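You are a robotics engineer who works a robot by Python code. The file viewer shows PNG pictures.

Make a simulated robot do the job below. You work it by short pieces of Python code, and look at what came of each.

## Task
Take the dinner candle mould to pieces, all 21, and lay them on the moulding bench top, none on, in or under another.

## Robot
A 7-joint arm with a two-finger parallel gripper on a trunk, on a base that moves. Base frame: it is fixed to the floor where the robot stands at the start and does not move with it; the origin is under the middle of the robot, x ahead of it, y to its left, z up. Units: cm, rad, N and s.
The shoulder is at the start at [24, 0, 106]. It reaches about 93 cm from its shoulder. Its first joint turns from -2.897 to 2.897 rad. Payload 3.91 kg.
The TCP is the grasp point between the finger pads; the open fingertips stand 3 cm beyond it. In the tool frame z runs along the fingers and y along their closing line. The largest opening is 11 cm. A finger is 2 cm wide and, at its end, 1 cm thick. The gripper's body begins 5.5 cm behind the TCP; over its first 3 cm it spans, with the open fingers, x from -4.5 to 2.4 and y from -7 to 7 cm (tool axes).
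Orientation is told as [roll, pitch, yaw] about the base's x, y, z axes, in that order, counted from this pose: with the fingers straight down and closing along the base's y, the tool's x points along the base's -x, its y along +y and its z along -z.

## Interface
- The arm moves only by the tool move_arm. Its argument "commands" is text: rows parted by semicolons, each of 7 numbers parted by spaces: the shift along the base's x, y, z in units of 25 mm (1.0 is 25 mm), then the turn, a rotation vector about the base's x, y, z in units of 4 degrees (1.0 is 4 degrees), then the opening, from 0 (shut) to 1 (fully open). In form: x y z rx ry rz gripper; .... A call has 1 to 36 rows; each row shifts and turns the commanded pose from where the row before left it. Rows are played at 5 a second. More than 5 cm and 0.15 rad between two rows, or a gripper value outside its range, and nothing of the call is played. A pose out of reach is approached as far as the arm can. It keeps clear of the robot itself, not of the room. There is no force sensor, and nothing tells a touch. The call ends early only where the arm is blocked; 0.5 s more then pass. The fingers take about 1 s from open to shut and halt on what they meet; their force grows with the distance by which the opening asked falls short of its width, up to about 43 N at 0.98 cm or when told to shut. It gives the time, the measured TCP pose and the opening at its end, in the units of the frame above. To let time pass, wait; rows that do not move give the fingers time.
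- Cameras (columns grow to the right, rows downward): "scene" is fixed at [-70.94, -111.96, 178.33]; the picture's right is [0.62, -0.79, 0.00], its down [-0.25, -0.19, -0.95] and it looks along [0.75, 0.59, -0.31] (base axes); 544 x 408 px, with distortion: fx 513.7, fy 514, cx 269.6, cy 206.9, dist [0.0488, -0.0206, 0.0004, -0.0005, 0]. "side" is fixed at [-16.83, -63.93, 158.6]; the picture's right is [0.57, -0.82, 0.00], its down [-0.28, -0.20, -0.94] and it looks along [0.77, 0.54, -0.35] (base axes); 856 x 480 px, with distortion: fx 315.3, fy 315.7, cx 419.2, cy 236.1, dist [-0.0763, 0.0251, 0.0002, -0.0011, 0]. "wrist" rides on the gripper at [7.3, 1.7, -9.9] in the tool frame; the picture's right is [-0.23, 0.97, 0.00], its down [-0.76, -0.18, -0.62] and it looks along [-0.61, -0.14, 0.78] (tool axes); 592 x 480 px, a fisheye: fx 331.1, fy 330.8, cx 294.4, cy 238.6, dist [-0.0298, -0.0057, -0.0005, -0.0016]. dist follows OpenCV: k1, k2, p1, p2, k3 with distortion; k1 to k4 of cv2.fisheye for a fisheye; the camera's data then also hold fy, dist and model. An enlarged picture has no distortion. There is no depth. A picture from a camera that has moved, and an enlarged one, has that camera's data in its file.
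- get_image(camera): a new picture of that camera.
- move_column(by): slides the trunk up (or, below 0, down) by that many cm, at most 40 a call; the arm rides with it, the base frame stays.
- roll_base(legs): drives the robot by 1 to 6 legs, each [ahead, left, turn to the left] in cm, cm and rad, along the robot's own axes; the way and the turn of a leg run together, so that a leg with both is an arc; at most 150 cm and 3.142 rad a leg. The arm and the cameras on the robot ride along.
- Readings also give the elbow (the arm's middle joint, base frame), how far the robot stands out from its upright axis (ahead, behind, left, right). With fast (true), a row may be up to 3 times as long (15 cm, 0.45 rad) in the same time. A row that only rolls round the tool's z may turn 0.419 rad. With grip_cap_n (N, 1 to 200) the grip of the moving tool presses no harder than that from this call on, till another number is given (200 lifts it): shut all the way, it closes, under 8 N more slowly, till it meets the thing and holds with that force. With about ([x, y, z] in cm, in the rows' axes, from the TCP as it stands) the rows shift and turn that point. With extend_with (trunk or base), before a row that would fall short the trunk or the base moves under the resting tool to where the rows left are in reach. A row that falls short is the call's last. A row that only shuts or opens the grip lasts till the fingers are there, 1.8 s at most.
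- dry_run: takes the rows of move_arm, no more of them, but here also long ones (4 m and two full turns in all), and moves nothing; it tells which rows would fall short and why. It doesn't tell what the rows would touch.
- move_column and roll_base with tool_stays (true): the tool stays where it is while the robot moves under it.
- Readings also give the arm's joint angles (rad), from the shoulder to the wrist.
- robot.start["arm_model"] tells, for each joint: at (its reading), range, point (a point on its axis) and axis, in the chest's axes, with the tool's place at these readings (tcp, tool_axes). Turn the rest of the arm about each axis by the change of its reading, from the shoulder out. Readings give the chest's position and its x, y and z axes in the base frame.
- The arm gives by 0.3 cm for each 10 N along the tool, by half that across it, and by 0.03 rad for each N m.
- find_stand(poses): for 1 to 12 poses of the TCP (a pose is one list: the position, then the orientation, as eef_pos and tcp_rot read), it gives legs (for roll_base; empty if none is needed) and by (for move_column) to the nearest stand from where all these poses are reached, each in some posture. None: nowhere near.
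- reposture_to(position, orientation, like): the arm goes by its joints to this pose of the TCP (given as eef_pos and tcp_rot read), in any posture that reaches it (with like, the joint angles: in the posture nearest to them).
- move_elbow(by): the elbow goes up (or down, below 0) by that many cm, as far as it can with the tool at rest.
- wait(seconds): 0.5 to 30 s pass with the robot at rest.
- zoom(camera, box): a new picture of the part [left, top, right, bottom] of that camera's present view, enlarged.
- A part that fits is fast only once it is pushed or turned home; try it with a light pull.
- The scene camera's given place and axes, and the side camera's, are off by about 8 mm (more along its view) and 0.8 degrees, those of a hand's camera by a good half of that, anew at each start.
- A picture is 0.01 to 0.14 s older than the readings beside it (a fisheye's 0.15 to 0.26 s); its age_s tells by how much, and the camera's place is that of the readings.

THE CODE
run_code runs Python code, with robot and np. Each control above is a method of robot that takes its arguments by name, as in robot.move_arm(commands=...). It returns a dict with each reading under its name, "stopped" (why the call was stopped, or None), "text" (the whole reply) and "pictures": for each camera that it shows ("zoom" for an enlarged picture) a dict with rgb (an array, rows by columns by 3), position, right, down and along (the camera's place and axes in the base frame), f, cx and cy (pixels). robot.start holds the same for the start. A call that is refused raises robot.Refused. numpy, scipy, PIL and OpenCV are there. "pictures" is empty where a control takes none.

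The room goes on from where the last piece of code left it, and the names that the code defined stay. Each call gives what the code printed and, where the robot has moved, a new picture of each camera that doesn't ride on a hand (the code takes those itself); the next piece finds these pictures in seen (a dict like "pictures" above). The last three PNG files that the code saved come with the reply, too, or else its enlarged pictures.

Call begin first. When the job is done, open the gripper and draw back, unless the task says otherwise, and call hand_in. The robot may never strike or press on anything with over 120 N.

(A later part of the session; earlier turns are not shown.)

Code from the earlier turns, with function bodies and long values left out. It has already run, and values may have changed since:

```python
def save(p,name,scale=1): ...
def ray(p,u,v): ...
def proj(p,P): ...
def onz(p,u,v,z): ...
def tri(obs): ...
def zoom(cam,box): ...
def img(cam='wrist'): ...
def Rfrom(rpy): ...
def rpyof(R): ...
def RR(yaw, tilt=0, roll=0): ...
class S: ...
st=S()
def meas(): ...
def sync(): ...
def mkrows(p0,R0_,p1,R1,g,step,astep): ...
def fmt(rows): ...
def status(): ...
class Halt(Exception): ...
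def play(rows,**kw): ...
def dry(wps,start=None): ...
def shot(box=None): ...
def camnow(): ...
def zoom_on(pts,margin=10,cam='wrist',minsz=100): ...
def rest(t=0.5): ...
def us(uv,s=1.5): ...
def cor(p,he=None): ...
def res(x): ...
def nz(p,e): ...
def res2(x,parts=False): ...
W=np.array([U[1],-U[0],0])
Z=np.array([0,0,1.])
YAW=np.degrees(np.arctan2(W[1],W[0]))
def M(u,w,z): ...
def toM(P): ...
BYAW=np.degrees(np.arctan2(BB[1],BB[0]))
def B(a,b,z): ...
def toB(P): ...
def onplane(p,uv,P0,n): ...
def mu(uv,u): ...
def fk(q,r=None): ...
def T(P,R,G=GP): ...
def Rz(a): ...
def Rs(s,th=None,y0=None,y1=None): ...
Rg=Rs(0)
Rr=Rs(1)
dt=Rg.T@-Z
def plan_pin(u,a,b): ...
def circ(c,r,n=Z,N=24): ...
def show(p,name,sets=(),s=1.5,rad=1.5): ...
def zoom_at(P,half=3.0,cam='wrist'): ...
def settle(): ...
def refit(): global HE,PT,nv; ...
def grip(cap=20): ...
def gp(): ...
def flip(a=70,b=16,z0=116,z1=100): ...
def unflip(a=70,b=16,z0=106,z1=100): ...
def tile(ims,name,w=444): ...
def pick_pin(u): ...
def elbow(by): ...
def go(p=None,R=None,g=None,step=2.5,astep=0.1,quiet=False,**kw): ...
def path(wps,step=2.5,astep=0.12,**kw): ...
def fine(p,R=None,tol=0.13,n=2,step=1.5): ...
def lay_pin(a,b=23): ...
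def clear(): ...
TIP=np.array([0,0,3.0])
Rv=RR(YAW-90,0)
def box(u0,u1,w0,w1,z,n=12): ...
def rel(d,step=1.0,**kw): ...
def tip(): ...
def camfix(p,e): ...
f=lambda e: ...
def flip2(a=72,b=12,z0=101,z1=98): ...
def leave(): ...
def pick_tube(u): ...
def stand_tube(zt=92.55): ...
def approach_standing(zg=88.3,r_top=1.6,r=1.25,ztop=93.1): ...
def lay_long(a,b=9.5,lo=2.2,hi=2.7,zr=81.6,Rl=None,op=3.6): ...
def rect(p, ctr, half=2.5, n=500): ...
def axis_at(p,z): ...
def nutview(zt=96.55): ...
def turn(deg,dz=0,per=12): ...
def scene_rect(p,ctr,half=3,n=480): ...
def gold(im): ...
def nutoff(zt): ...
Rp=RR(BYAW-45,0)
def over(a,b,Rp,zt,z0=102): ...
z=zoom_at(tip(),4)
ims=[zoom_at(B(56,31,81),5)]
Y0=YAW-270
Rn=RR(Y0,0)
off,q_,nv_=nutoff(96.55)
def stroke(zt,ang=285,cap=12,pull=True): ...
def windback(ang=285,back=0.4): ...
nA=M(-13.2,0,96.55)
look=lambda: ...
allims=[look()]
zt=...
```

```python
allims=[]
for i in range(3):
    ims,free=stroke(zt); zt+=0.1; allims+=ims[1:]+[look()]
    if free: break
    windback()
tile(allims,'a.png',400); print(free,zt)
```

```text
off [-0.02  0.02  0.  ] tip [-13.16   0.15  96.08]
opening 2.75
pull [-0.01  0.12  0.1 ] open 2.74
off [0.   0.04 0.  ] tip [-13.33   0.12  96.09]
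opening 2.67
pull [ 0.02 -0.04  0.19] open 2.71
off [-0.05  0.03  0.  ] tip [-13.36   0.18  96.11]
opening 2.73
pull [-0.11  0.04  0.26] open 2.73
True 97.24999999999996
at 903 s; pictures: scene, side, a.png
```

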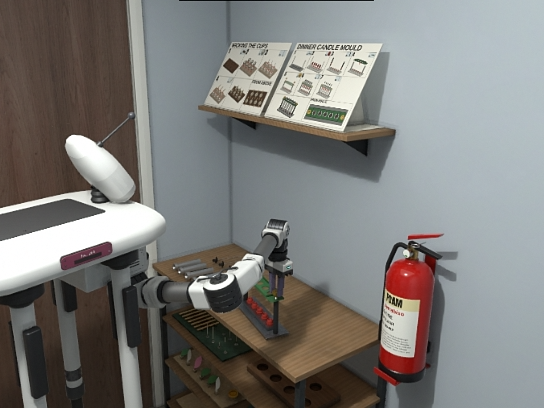

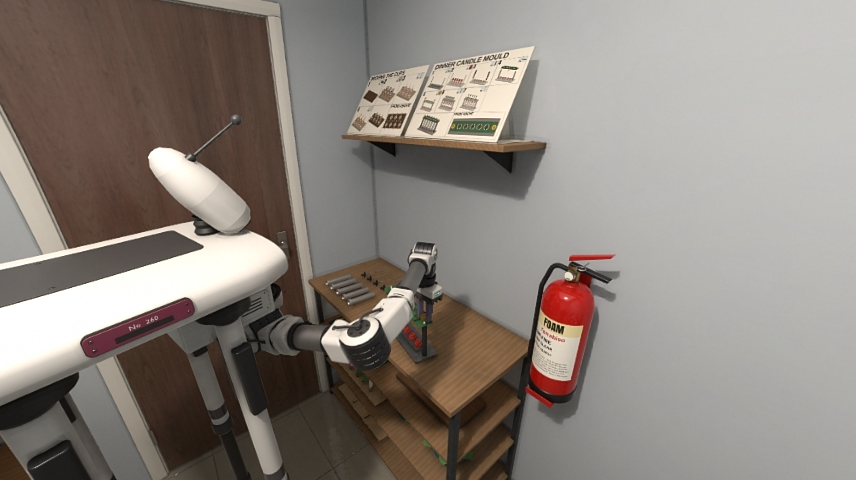

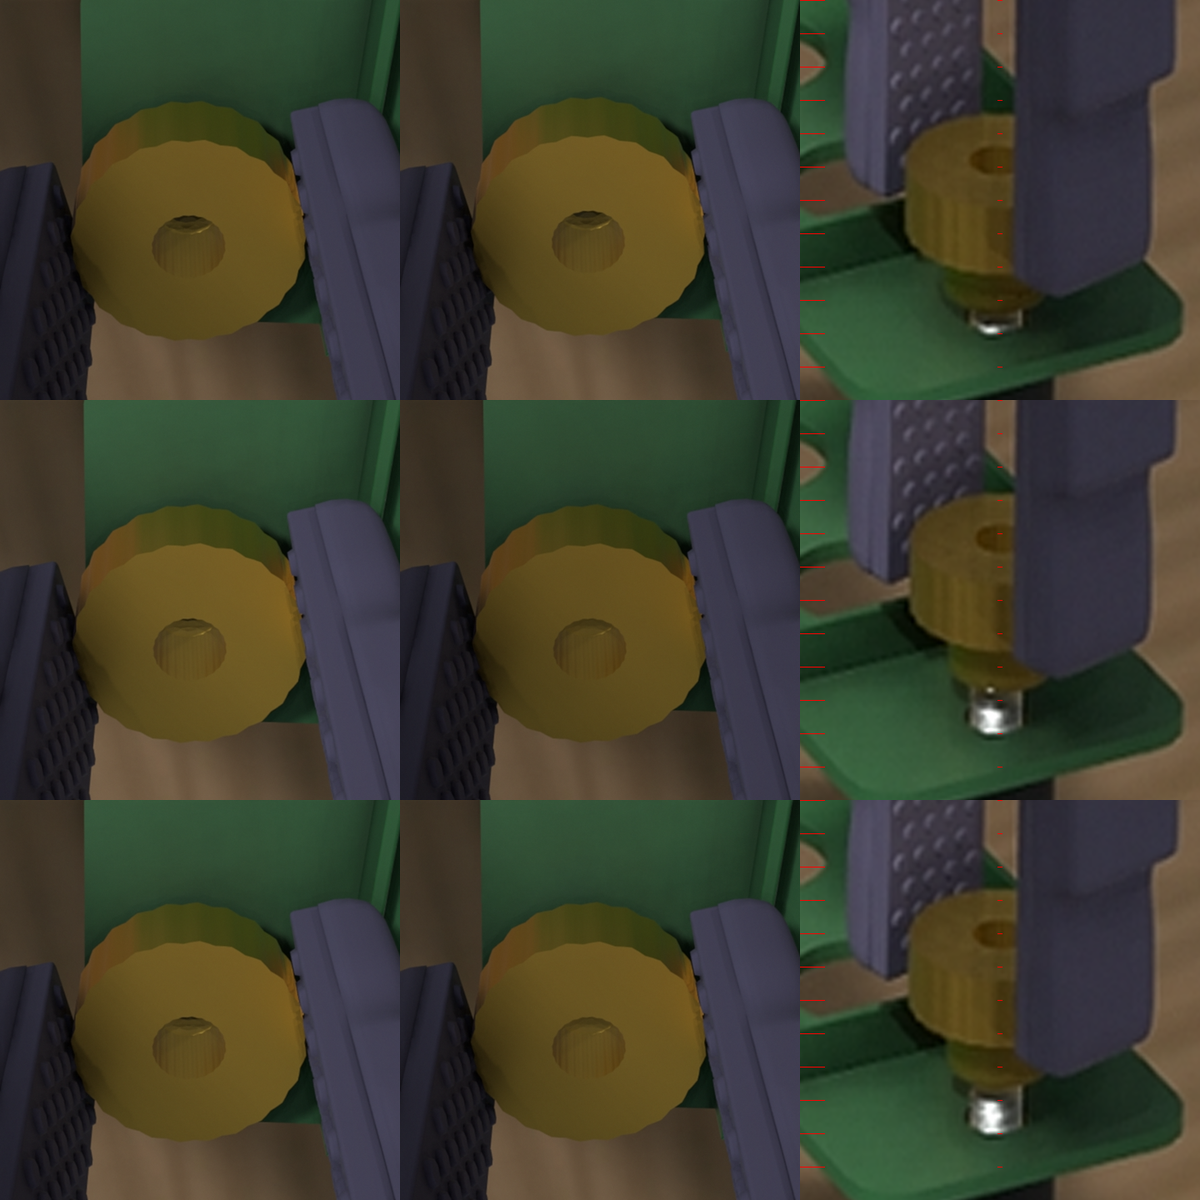

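```python
rel([0,0,1.2],step=0.3); rest(); ims=[look()]; print(st.r['opening'])
go(g=0,grip_cap_n=18,quiet=True)
sync(); go(st.p+4*Z,RR(Y0+285,0),quiet=True); rest(); ims.append(zoom('wrist',[220,80,400,260])); print(st.r['opening'])
if not 2.55<st.r['opening']<2.9: raise Halt('lost')
over(56,24,Rp,81.7)
z=zoom_at(tip(),4); show(z,'b.png',[(circ(tip()+1.05*Z,1.385),'red')],s=1); tile(ims,'a.png'); print(toB(tip()))
```

```text
2.73
2.74
tcp [79.05 14.25 98.24] err [-0.09 -0.1   0.24] rot err [ 0.55 -0.15  0.09] open 2.74 q [ 0.55  1.87 -1.64  1.13 -1.26  1.62 -1.51] elb [ 47.16  -3.13 115.86] chest z 105.22 stopped None
elbow [46.45, -1.72, 119.51] None tcp shift [-0.07 -0.09  0.28]
[14.28 12.28 10.68  9.4   5.14]
fine err [ 0.02  0.06 -0.06] [0.03 0.28 0.26]
[11.99  9.99  7.54  5.45  3.52]
[56.06 23.99 81.64]
at 915 s; pictures: scene, side, b.png, a.png
```

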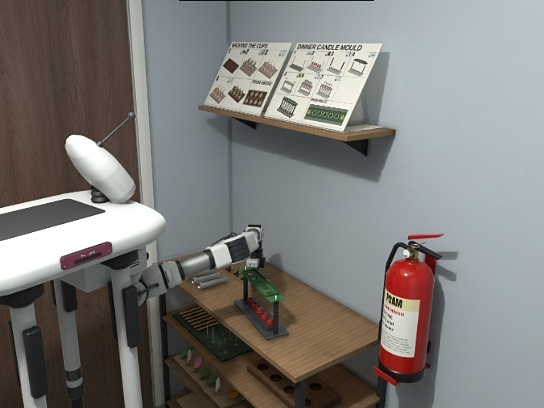

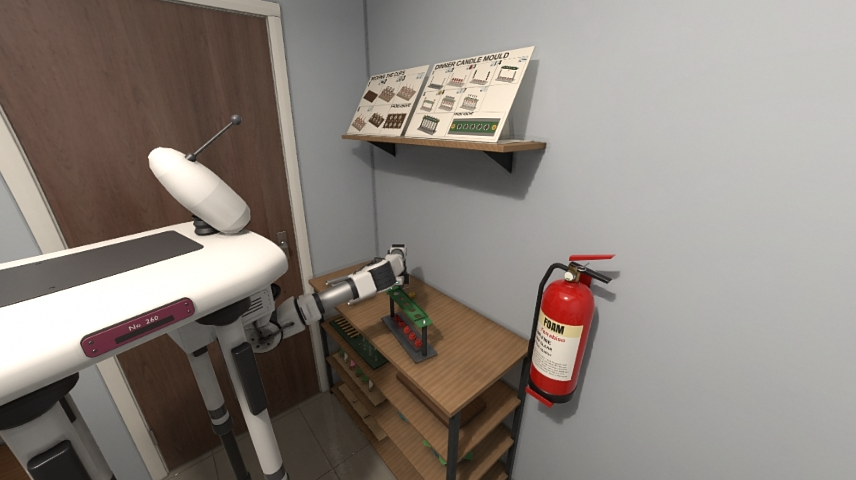

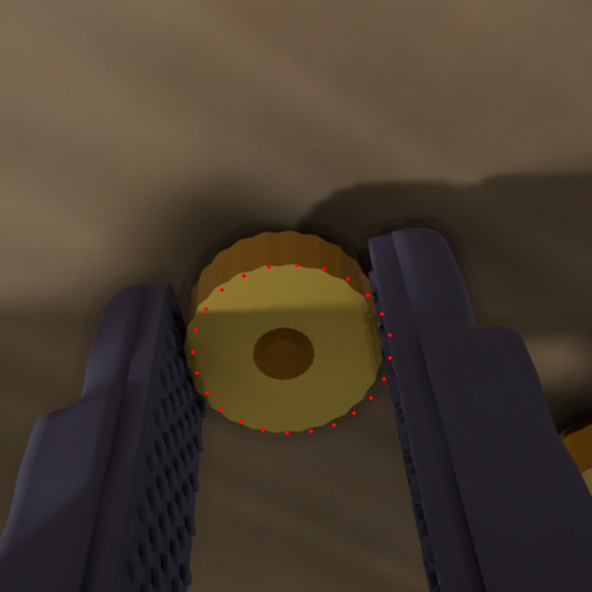

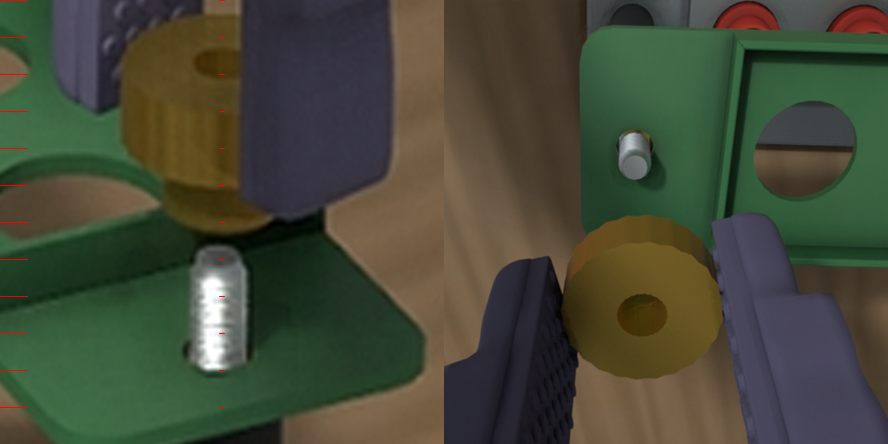

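```python
rel([0,0,80.95-tip()[2]],step=0.25); rest(); print(toB(tip()))
go(g=4.2/11,quiet=True); rest(0.8); rel([0,0,4],step=1); rest()
ims=[zoom_at(B(56,27,81),7)]
path([(T(B(56,24,101),Rp,TIP),Rp),(T(M(0,0,102),Rv,TIP),Rv)])
go(g=7.2/11,quiet=True)
fine(T(M(0,0.05,96.5),Rv,TIP))
z=zoom_at(M(0,0,95),6); show(z,'b.png',[(box(-11,11,-2.71,2.81,95.42,45),'red'),(circ(M(0,0.05,94.65),1.35),'yellow')]); tile(ims,'a.png')
Rq=RR(BYAW-90,0)
dry([(T(M(0,0,100),Rv,TIP),Rv),(T(B(34,26,99),Rq,TIP),Rq),(T(B(34,31,92),Rq,TIP),Rq),(T(B(34,31,80.3),Rq,TIP),Rq)])
```

```text
[55.98 24.11 80.93]
tcp [ 61.62  -2.9  105.2 ] err [-0.13 -0.03  0.2 ] rot err [ 0.41 -0.33 -0.09] open 4.21 q [ 1.26  1.95 -1.36  1.73 -1.16  1.7  -0.58] elb [ 29.64 -18.42 119.22] chest z 105.39 stopped None
fine err [ 0.26 -0.03 -0.02] [ 0.02  0.05 -0.03]
every row is in reach
at 928 s; pictures: scene, side, b.png, a.png
```

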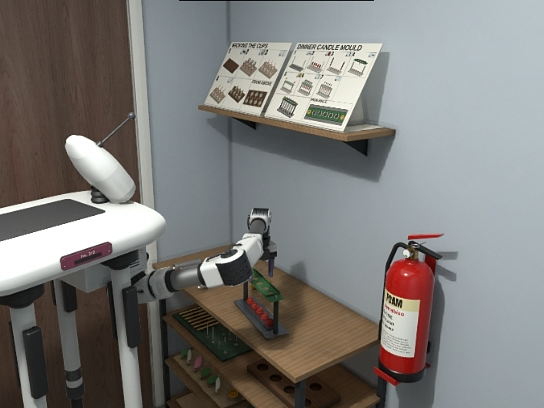

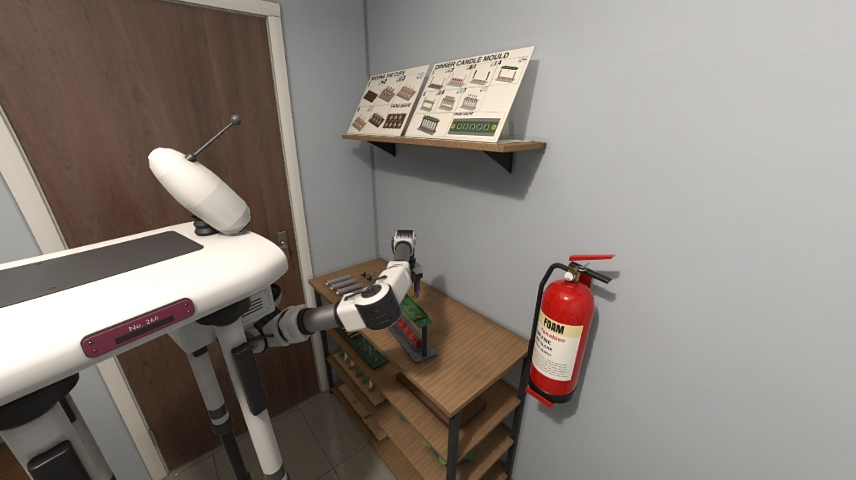

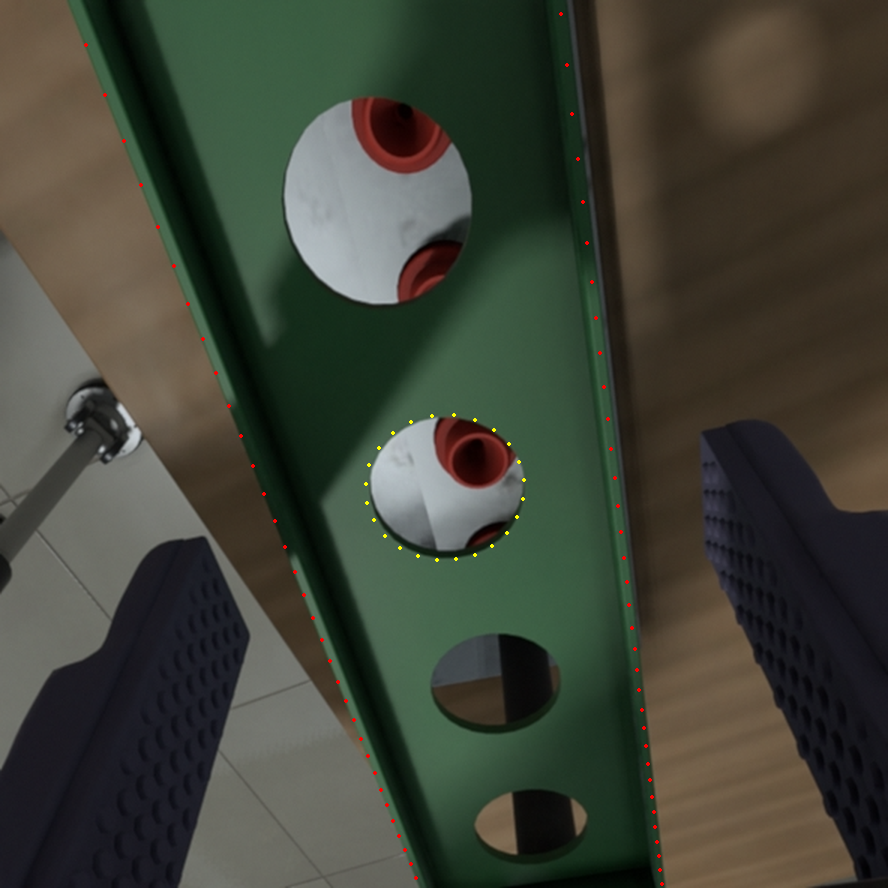

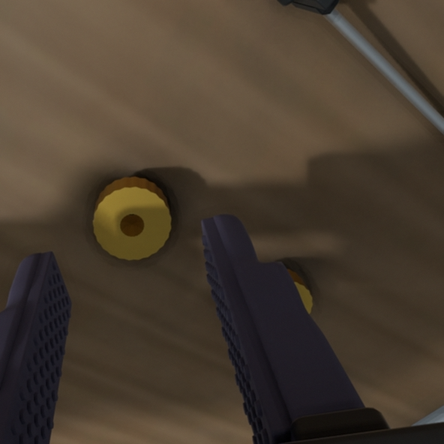

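```python
k=M(0,0.08,94.58)
go(T(k+0.6*Z,Rv,TIP),step=0.6,quiet=True); rest(); fine(T(k,Rv,TIP),step=0.4)
o=grip(25); ims=[zoom_at(M(0,0,95),6)]
if not 5.2<o<5.7: raise Halt('grip')
rel([0,0,0.8],step=0.2); rest(); ims.append(zoom_at(M(0,0,90),18,'scene')); status()
rel([0,0,2.7],step=0.3); rest(); ims.append(zoom_at(M(0,0,90),18,'scene')); status()
tile(ims,'a.png',544); save(shot(),'b.png',1.5)
```

```text
fine err [-0.03  0.06  0.01] [ 0.05  0.1  -0.03]
opening 5.55
tcp [61.87 -2.88 98.34] err [ 0.05  0.02 -0.04] rot err [-0.03  0.2  -0.03] open 5.55 q [ 1.25  1.87 -1.46  1.81 -1.25  1.61 -0.55] elb [ 29.96 -19.48 116.41] chest z 105.39 stopped None
tcp [ 61.91  -2.82 101.14] err [0.09 0.08 0.06] rot err [ 0.07  0.15 -0.03] open 5.55 q [ 1.25  1.9  -1.42  1.77 -1.21  1.65 -0.56] elb [ 29.75 -18.99 117.68] chest z 105.38 stopped None
at 939 s; pictures: scene, side, a.png, b.png
```

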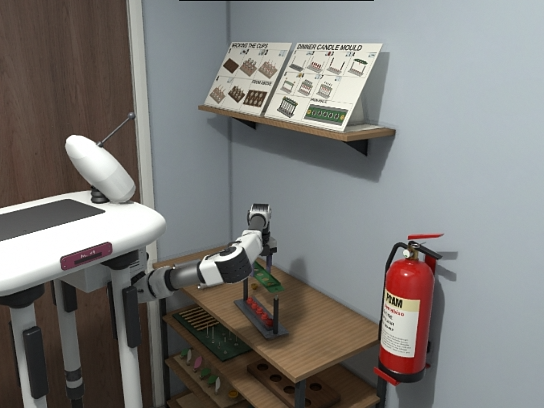

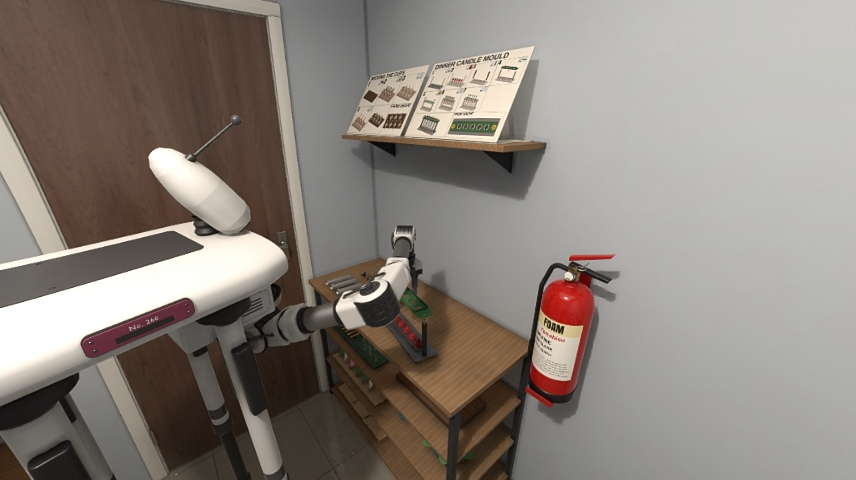

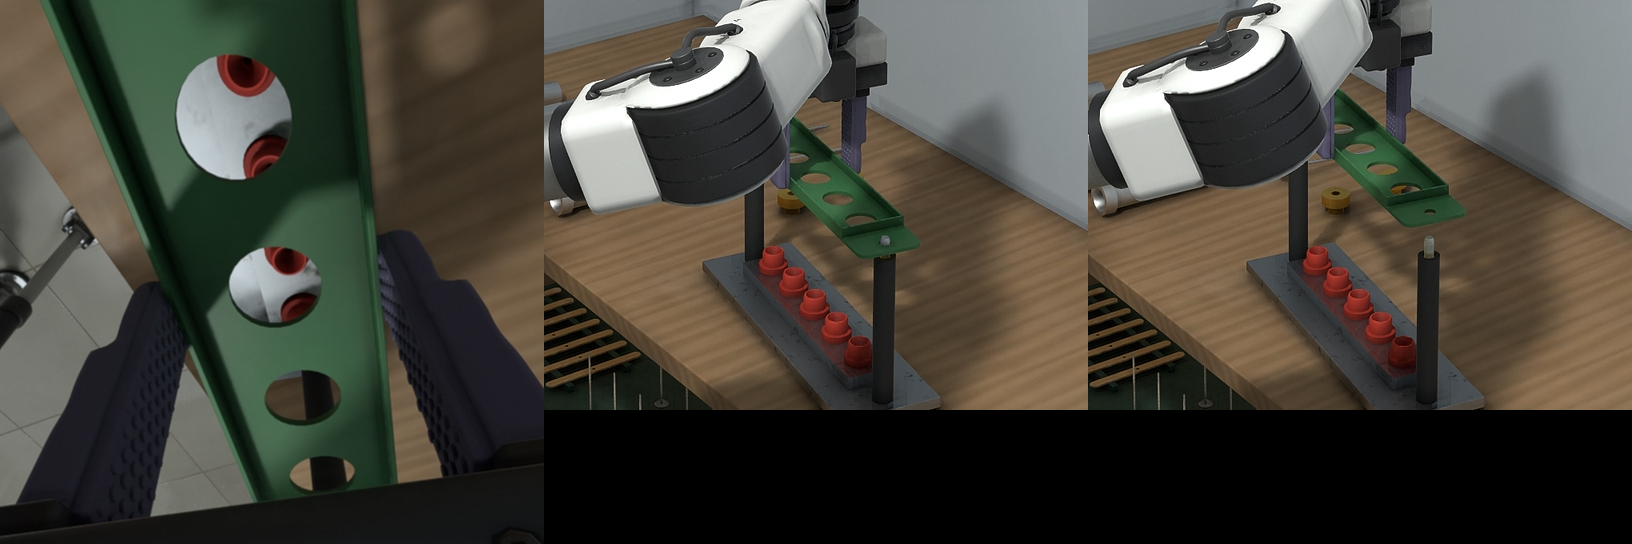

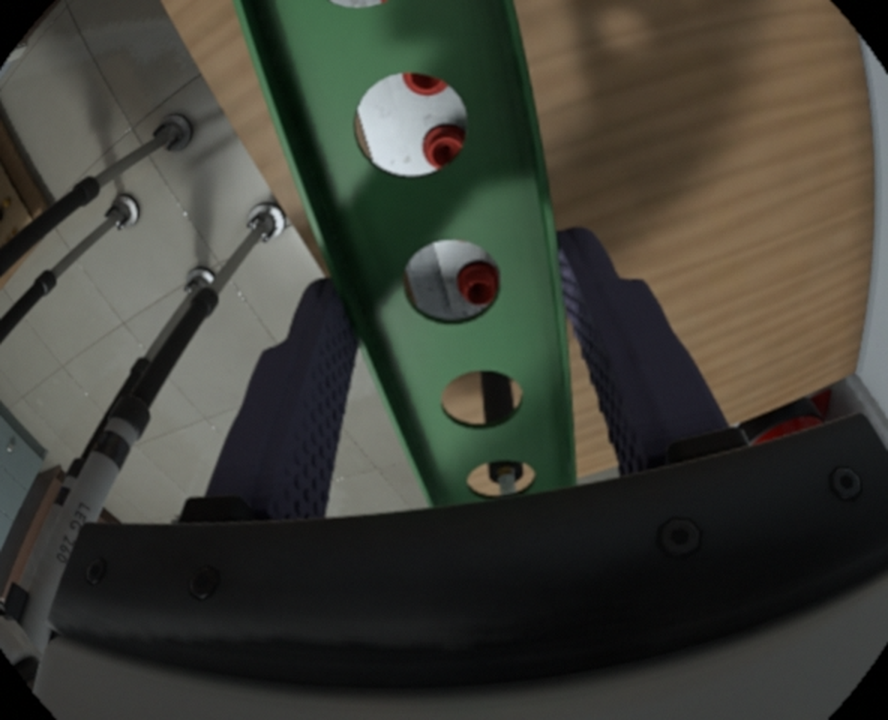

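```python
go(T(M(0,0,100),Rv,TIP),step=1,quiet=True)
path([(T(B(33,26,99),Rq,TIP),Rq),(T(B(33,30.5,92),Rq,TIP),Rq)],step=2)
elbow(122-st.r['elbow'][2]); print(clear())
go(T(B(33,30.5,86),Rq,TIP),quiet=True,step=1.5); print(clear())
if clear().min()<5: raise Halt('near')
fine(T(B(33,30.5,81.3),Rq,TIP),n=1,step=1); print(clear(),toB(tip()))
save(zoom_at(B(33,30,82),18,'scene'),'a.png',2)
```

```text
tcp [79.43 -9.45 95.01] err [0.05 0.1  0.01] rot err [-0.09 -0.33  0.11] open 5.55 q [ 0.8   1.74 -1.6   0.93 -1.42  1.64 -1.17] elb [ 43.04 -10.98 111.84] chest z 106.2 stopped None
elbow [43.85, -4.36, 122.15] None tcp shift [0.09 0.12 0.05]
[22.07 20.07 18.77 17.57 13.86]
[18.45 16.45 14.22 12.56 10.91]
fine err [ 0.04  0.03 -0.09] [ 0.03 -0.13 -0.12]
[14.87 12.87  9.97  8.5   9.73] [33.04 30.54 81.21]
at 948 s; pictures: scene, side, a.png
```

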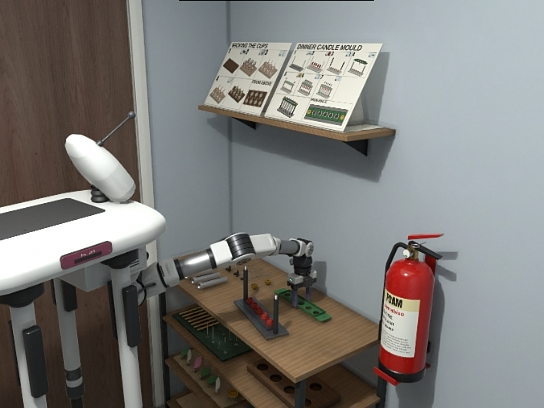

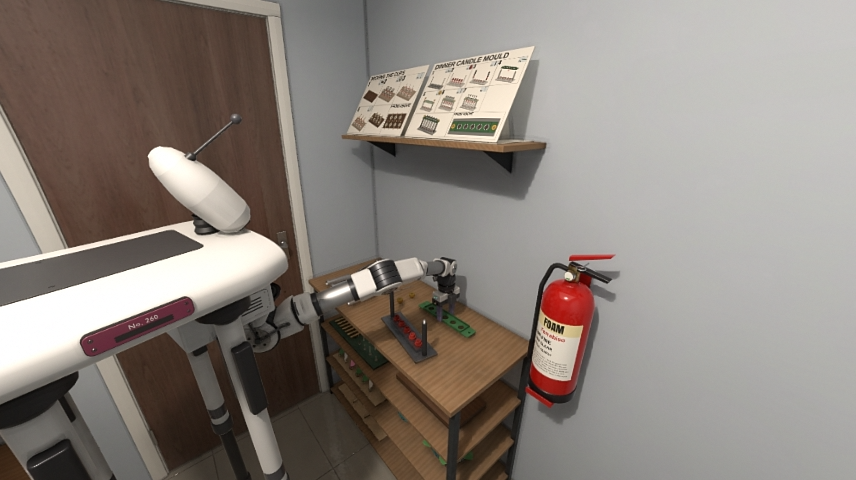

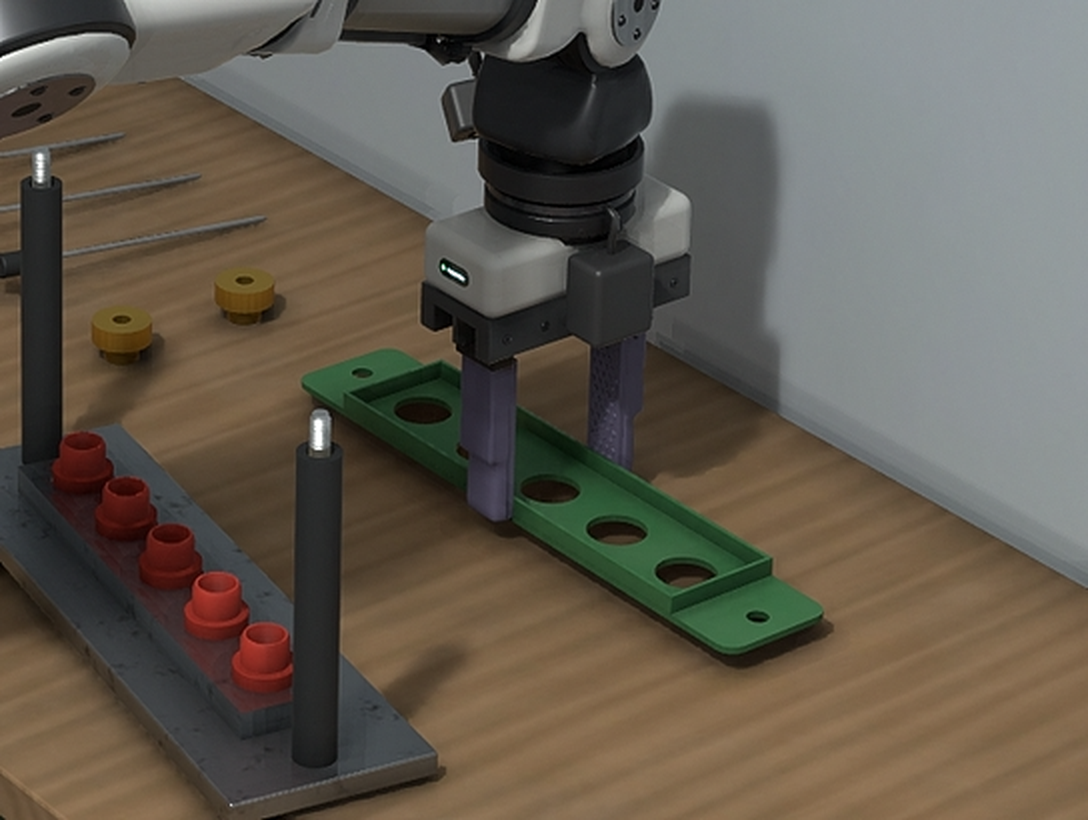

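```python
rel([0,0,80.36-tip()[2]],step=0.25); rest(); print(toB(tip()))
go(g=7.2/11,quiet=True); rest(0.8); rel([0,0,4],step=1); rest()
ims=[zoom_at(B(33,30,82),18,'scene')]
GS=np.array([-0.2,0,2.7])
path([(T(B(33,30,92),Rq,TIP),Rq),(T(B(34,25,101),Rq,TIP),Rq),(T(M(8,0,104),RR(YAW,0),TIP),RR(YAW,0)),(T(M(13.2,-2,101),Rg,GS),Rg)])
go(g=3.6/11,quiet=True)
P=M(13.2,0.05,88.3)
dry([(T(P+3*Z-2*W,Rg,GS),Rg),(T(P,Rg,GS),Rg)])
fine(T(P+4*Z-2.5*W,Rg,GS))
z=zoom_at(P+2*Z,7); show(z,'b.png',[(circ(M(13.2,0.05,h),0.9),'red') for h in (94.35,88.3,81.3)]); tile(ims,'a.png',700); status()
```

```text
[32.97 30.49 80.55]
tcp [ 63.67  10.87 102.51] err [-0.05  0.03 -0.07] rot err [-0.01 -0.27 -0.06] open 7.16 q [ 1.05  1.92 -1.41  2.32 -2.07  1.61 -1.38] elb [ 35.59 -15.79 118.29] chest z 105.9 stopped None
every row is in reach
fine err [-0.09  0.03  0.18] [-0.03 -0.32 -0.06]
tcp [63.22 11.07 94.06] err [-0.09  0.03  0.18] rot err [-0.03 -0.32 -0.06] open 3.57 q [ 1.    1.81 -1.64  2.37 -2.3   1.6  -1.26] elb [ 37.87 -15.91 114.42] chest z 106.34 stopped None
at 965 s; pictures: scene, side, b.png, a.png
```

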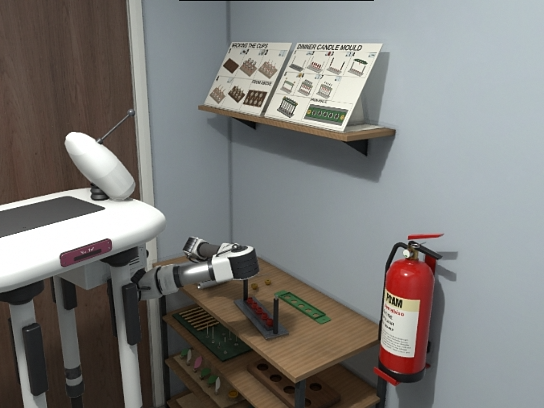

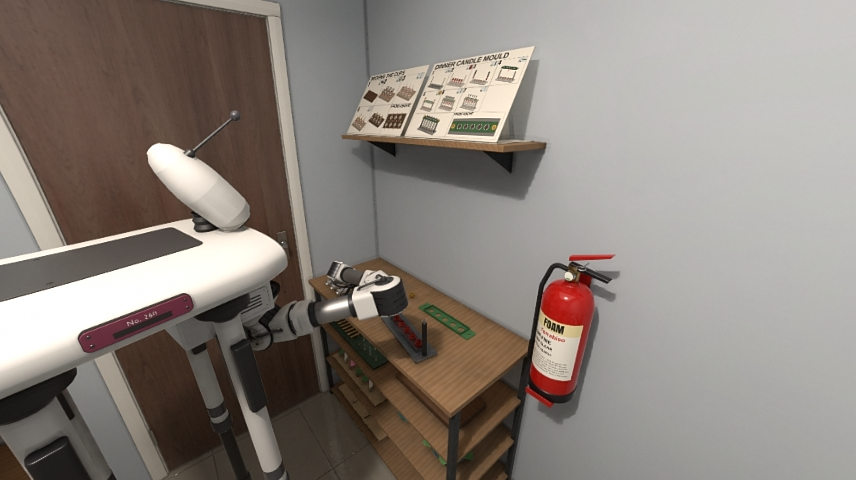

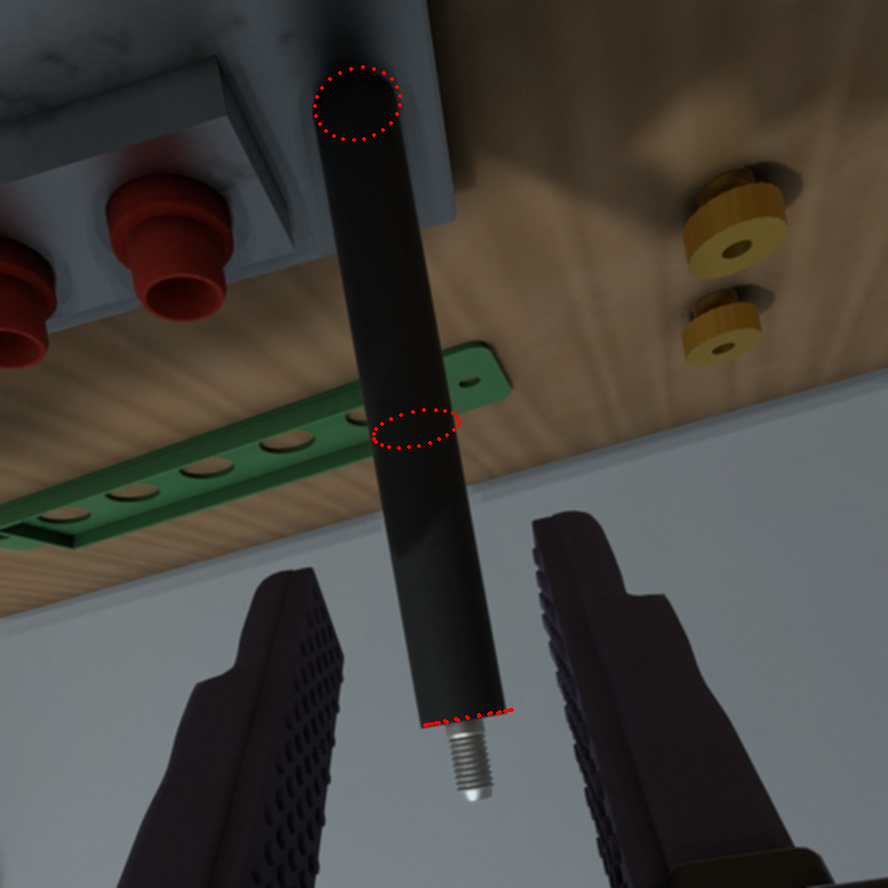

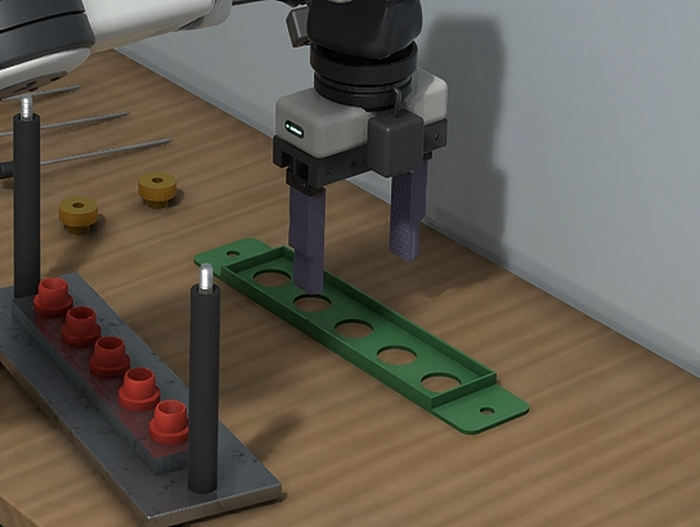

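```python
vS=z
P=M(13.15,0.05,88.3)
go(T(P+0.5*Z-1.0*W,Rg,GS),step=1,quiet=True); fine(T(P,Rg,GS),step=0.5,tol=0.1)
ims=[zoom_at(P,7)]
o=grip(20); ims.append(zoom_at(P,7))
if not 1.5<o<1.95: raise Halt('grip')
rel([0,0,2],step=0.4); rest(); status(); ims.append(zoom_at(P,7))
tile(ims,'a.png',500); save(zoom_at(M(0,0,88),18,'scene'),'b.png',1.5)
```

```text
fine err [ 0.04 -0.02 -0.08] [ 0.01  0.1  -0.06]
opening 1.73
tcp [65.68  9.85 91.77] err [ 0.14 -0.06 -0.11] rot err [ 0.01  0.1  -0.06] open 1.73 q [ 1.    1.79 -1.7   2.3  -2.35  1.54 -1.29] elb [ 37.97 -15.75 113.31] chest z 105.93 stopped None
at 973 s; pictures: scene, side, a.png, b.png
```

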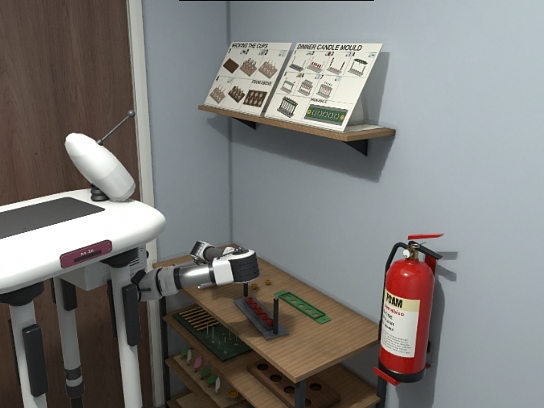

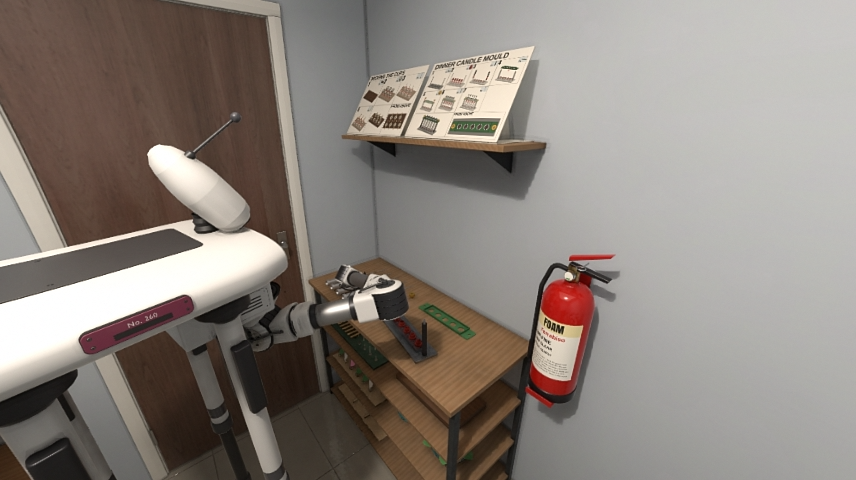

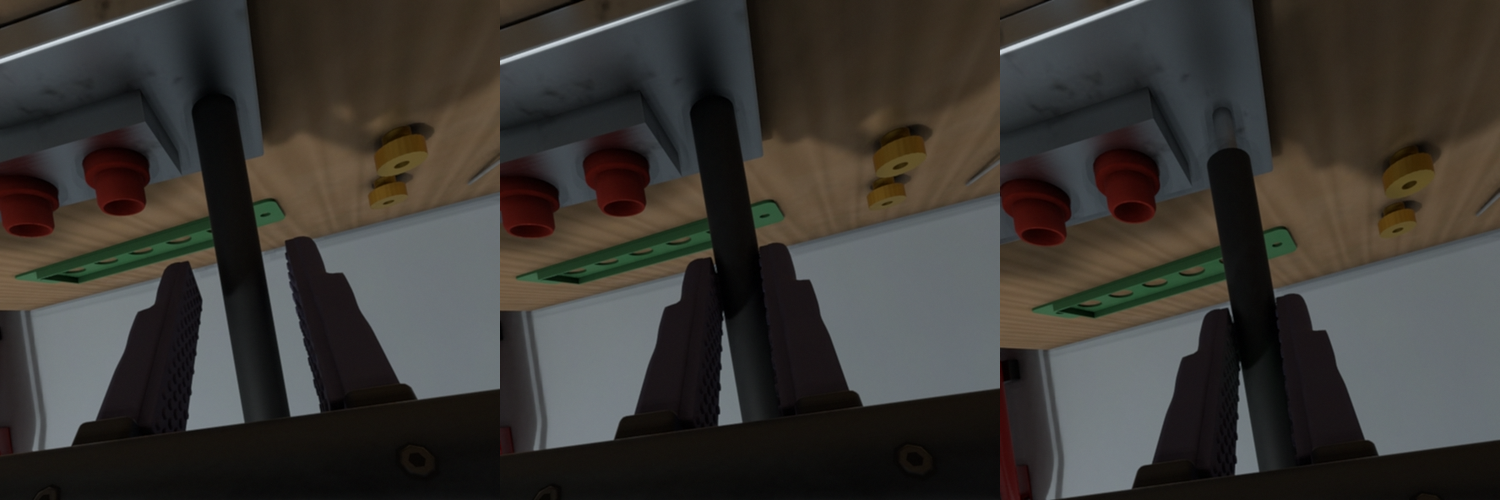

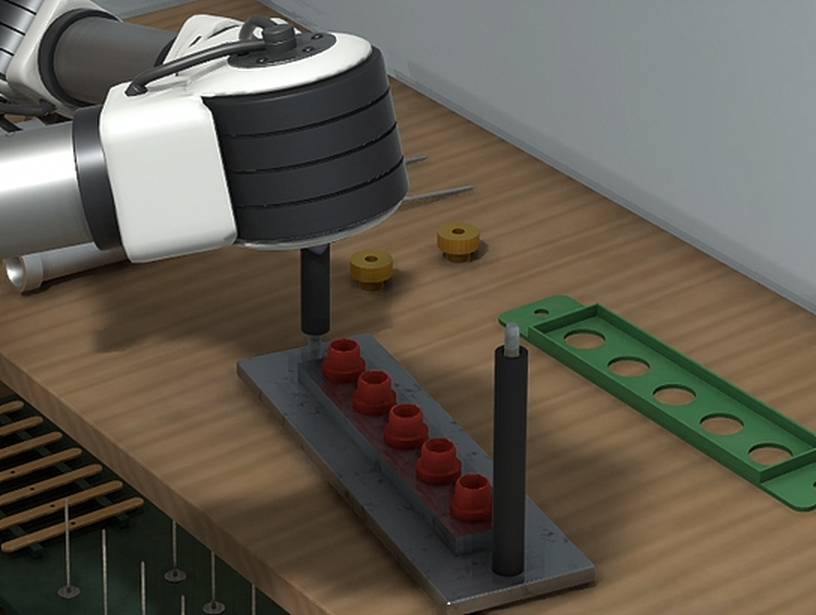

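```python
def gs(): p,R=meas(); return p+R@GS
def sleeve_up():
    rel([0,0,15.5],step=0.7); rest(); status()
    c=shot(); d=meas()[1]@dt
    show(c,'b.png',[(circ(gs()+7.0*d,.9,d),'red')],s=1)
    if not 1.5<st.r['opening']<1.95: raise Halt('lost')
    return zoom_at(M(0,0,95),20,'scene')
def sleeve_over(a,b=11):
    path([(T(B(70,12,106),Rg,GS),Rg)]); flip2(70,12,104,98)
    path([(T(B(a,b,92),Rr,GS),Rr)])
    if st.r['elbow'][2]<118: elbow(120-st.r['elbow'][2])
    go(T(B(a,b,86),Rr,GS),quiet=True); print(clear())
    if clear().min()<4: raise Halt('near')
    fine(T(B(a,b,82.2),Rr,GS),n=1,step=1); print(clear(),toB(gs()))
    c=shot(); d=meas()[1]@dt
    show(c,'c.png',[(circ(gs()+7.0*d,.9,d),'red'),(circ(gs()-6.05*d,.9,d),'red')])
save(sleeve_up(),'a.png',1.5)
```

```text
tcp [ 65.53   9.8  107.19] err [-0.01 -0.11 -0.19] rot err [ 0.01  0.1  -0.06] open 1.73 q [ 1.06  1.9  -1.29  2.21 -2.01  1.65 -1.53] elb [ 35.51 -15.44 118.  ] chest z 105.84 stopped None
at 978 s; pictures: scene, side, b.png, a.png
```

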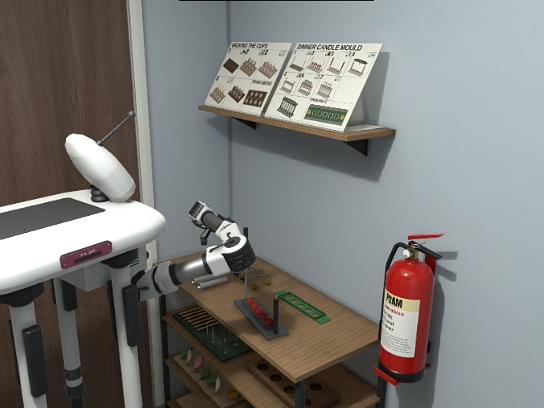

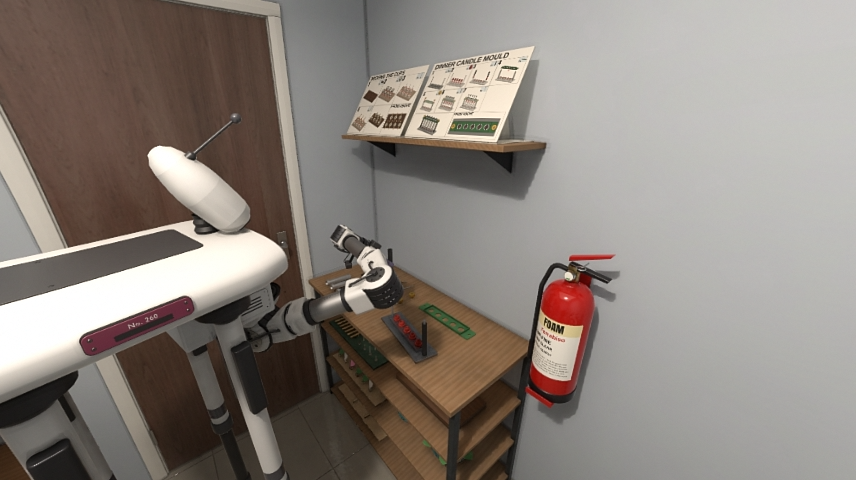

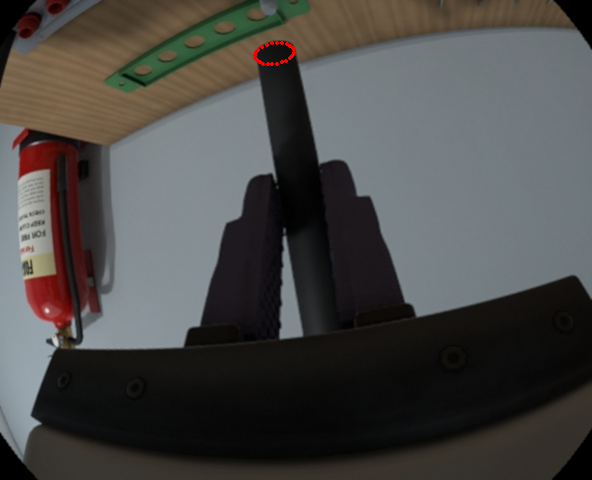

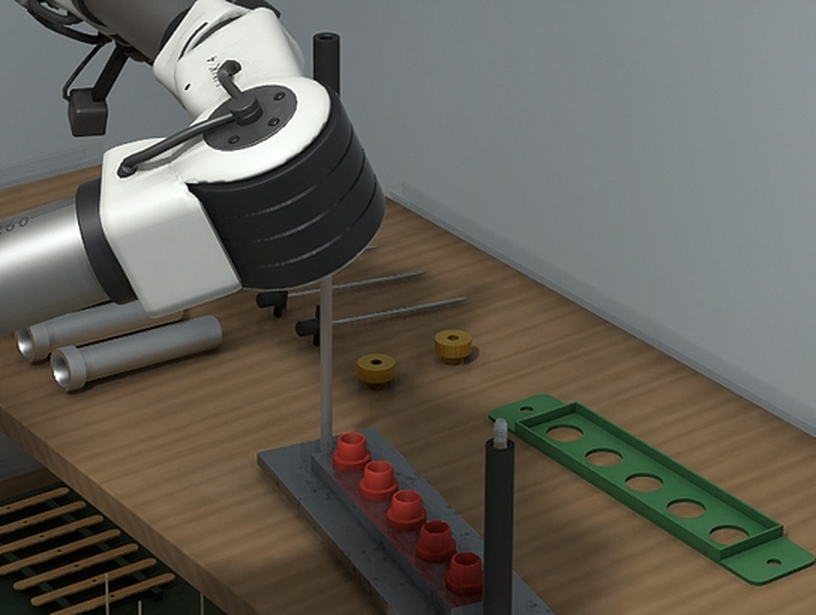

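```python
sleeve_over(62.3)
save(zoom_at(B(62,11,82),12,'scene'),'a.png',1.5)
```

```text
tcp [ 69.47  31.88 107.55] err [ 0.22 -0.09 -0.03] rot err [ 0.1  -0.39  0.17] open 1.73 q [ 0.38  1.98 -1.5   1.82 -2.    1.8  -1.32] elb [ 47.9    3.14 120.7 ] chest z 105.97 stopped None
tcp [69.57 31.58 99.79] err [-0.2   0.18 -0.01] rot err [ 0.26 -0.36  0.04] open 1.73 q [ 0.45  1.72 -1.43  1.89 -2.09  1.73  1.64] elb [ 49.56  -0.57 112.16] chest z 105.98 stopped None
tcp [66.7  24.07 94.21] err [-0.01 -0.18  0.01] rot err [-0.08 -0.15  0.28] open 1.73 q [ 0.68  1.65 -1.5   2.12 -2.17  1.67  1.67] elb [ 46.28  -8.16 108.75] chest z 105.98 stopped None
elbow [44.51, -5.72, 119.83] None tcp shift [ 0.03 -0.15  0.03]
[14.87 12.87 11.63 12.58 10.19]
fine err [-0.   -0.   -0.21] [ 0.23 -0.17  0.31]
[12.4  10.4   8.79 10.07 10.04] [62.31 11.   82.  ]
at 993 s; pictures: scene, side, c.png, a.png
```

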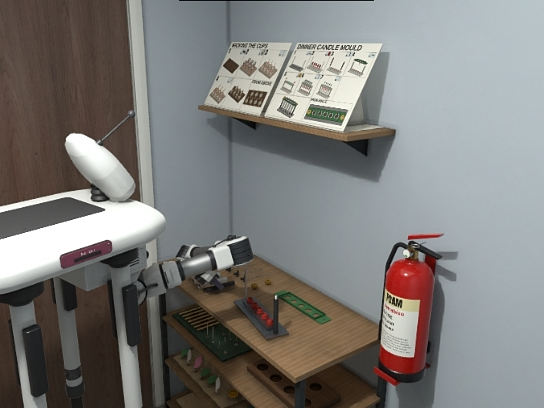

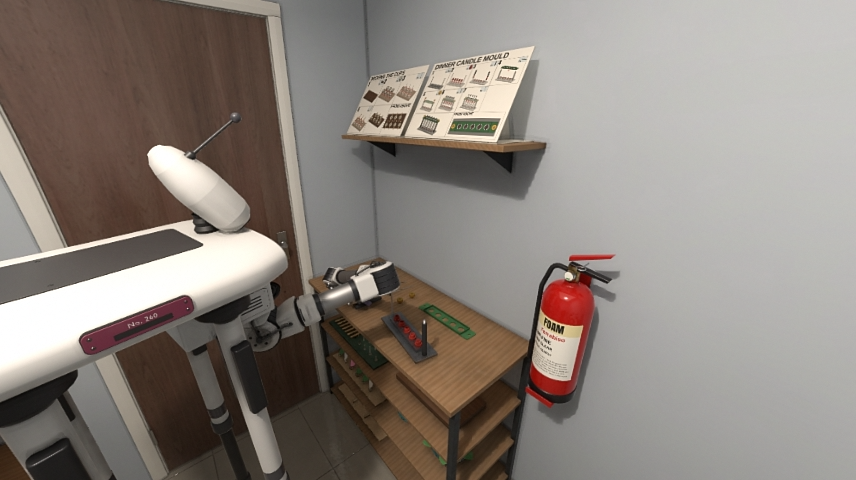

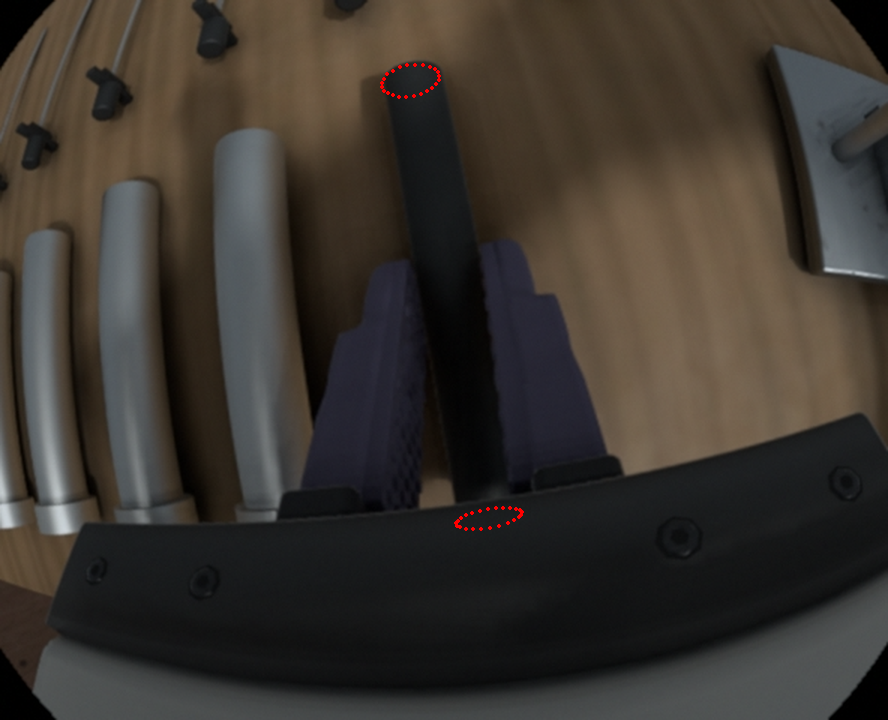

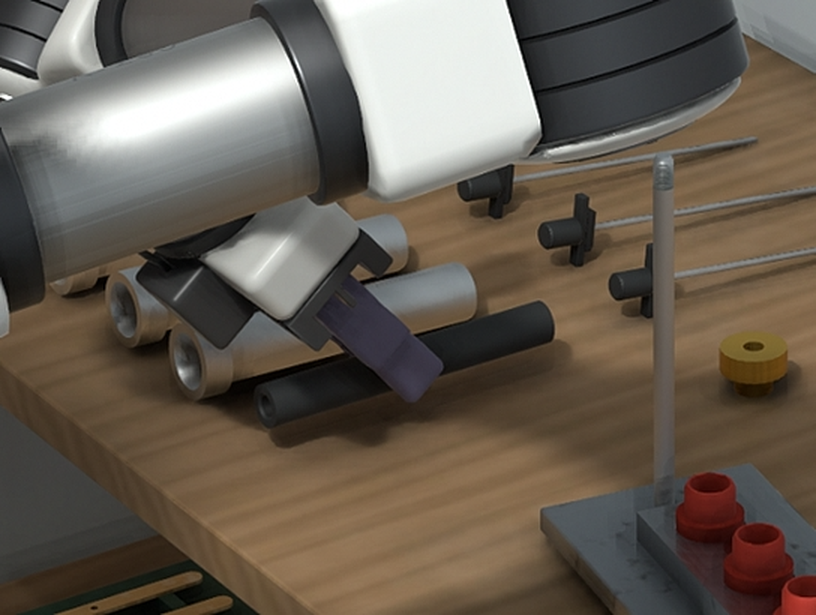

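```python
def sleeve_down():
    rel([0,0,81.02-gs()[2]],step=0.25); rest(); print('release',toB(gs()))
    go(g=2.8/11,quiet=True); rest(2.0); ims=[shot()]
    ims.append(leave()); return ims
ims=sleeve_down()
go(T(B(68,12,100),Rr),quiet=True)
path([(T(B(68,12,104-4*s),Rs(s)),Rs(s)) for s in (1,.75,.5,.25,0)],step=4,astep=0.14)
go(g=3.6/11,quiet=True)
P=M(-13.2,0.08,88.3)
r=dry([(T(P+14*Z-1*W,Rg,GS),Rg),(T(P+5*Z-1.5*W,Rg,GS),Rg),(T(P,Rg,GS),Rg),(T(P+18*Z,Rg,GS),Rg)])
tile(ims,'a.png',592)
```

```text
release [62.39 10.88 81.08]
tcp [ 69.1   29.97 105.47] err [ 0.02  0.11 -0.04] rot err [-0.07  0.2   0.03] open 2.8 q [ 0.43  2.04 -1.57  1.88 -1.95  1.72 -1.27] elb [ 46.78   1.68 122.06] chest z 105.91 stopped None
every row is in reach
at 1008 s; pictures: scene, side, a.png
```

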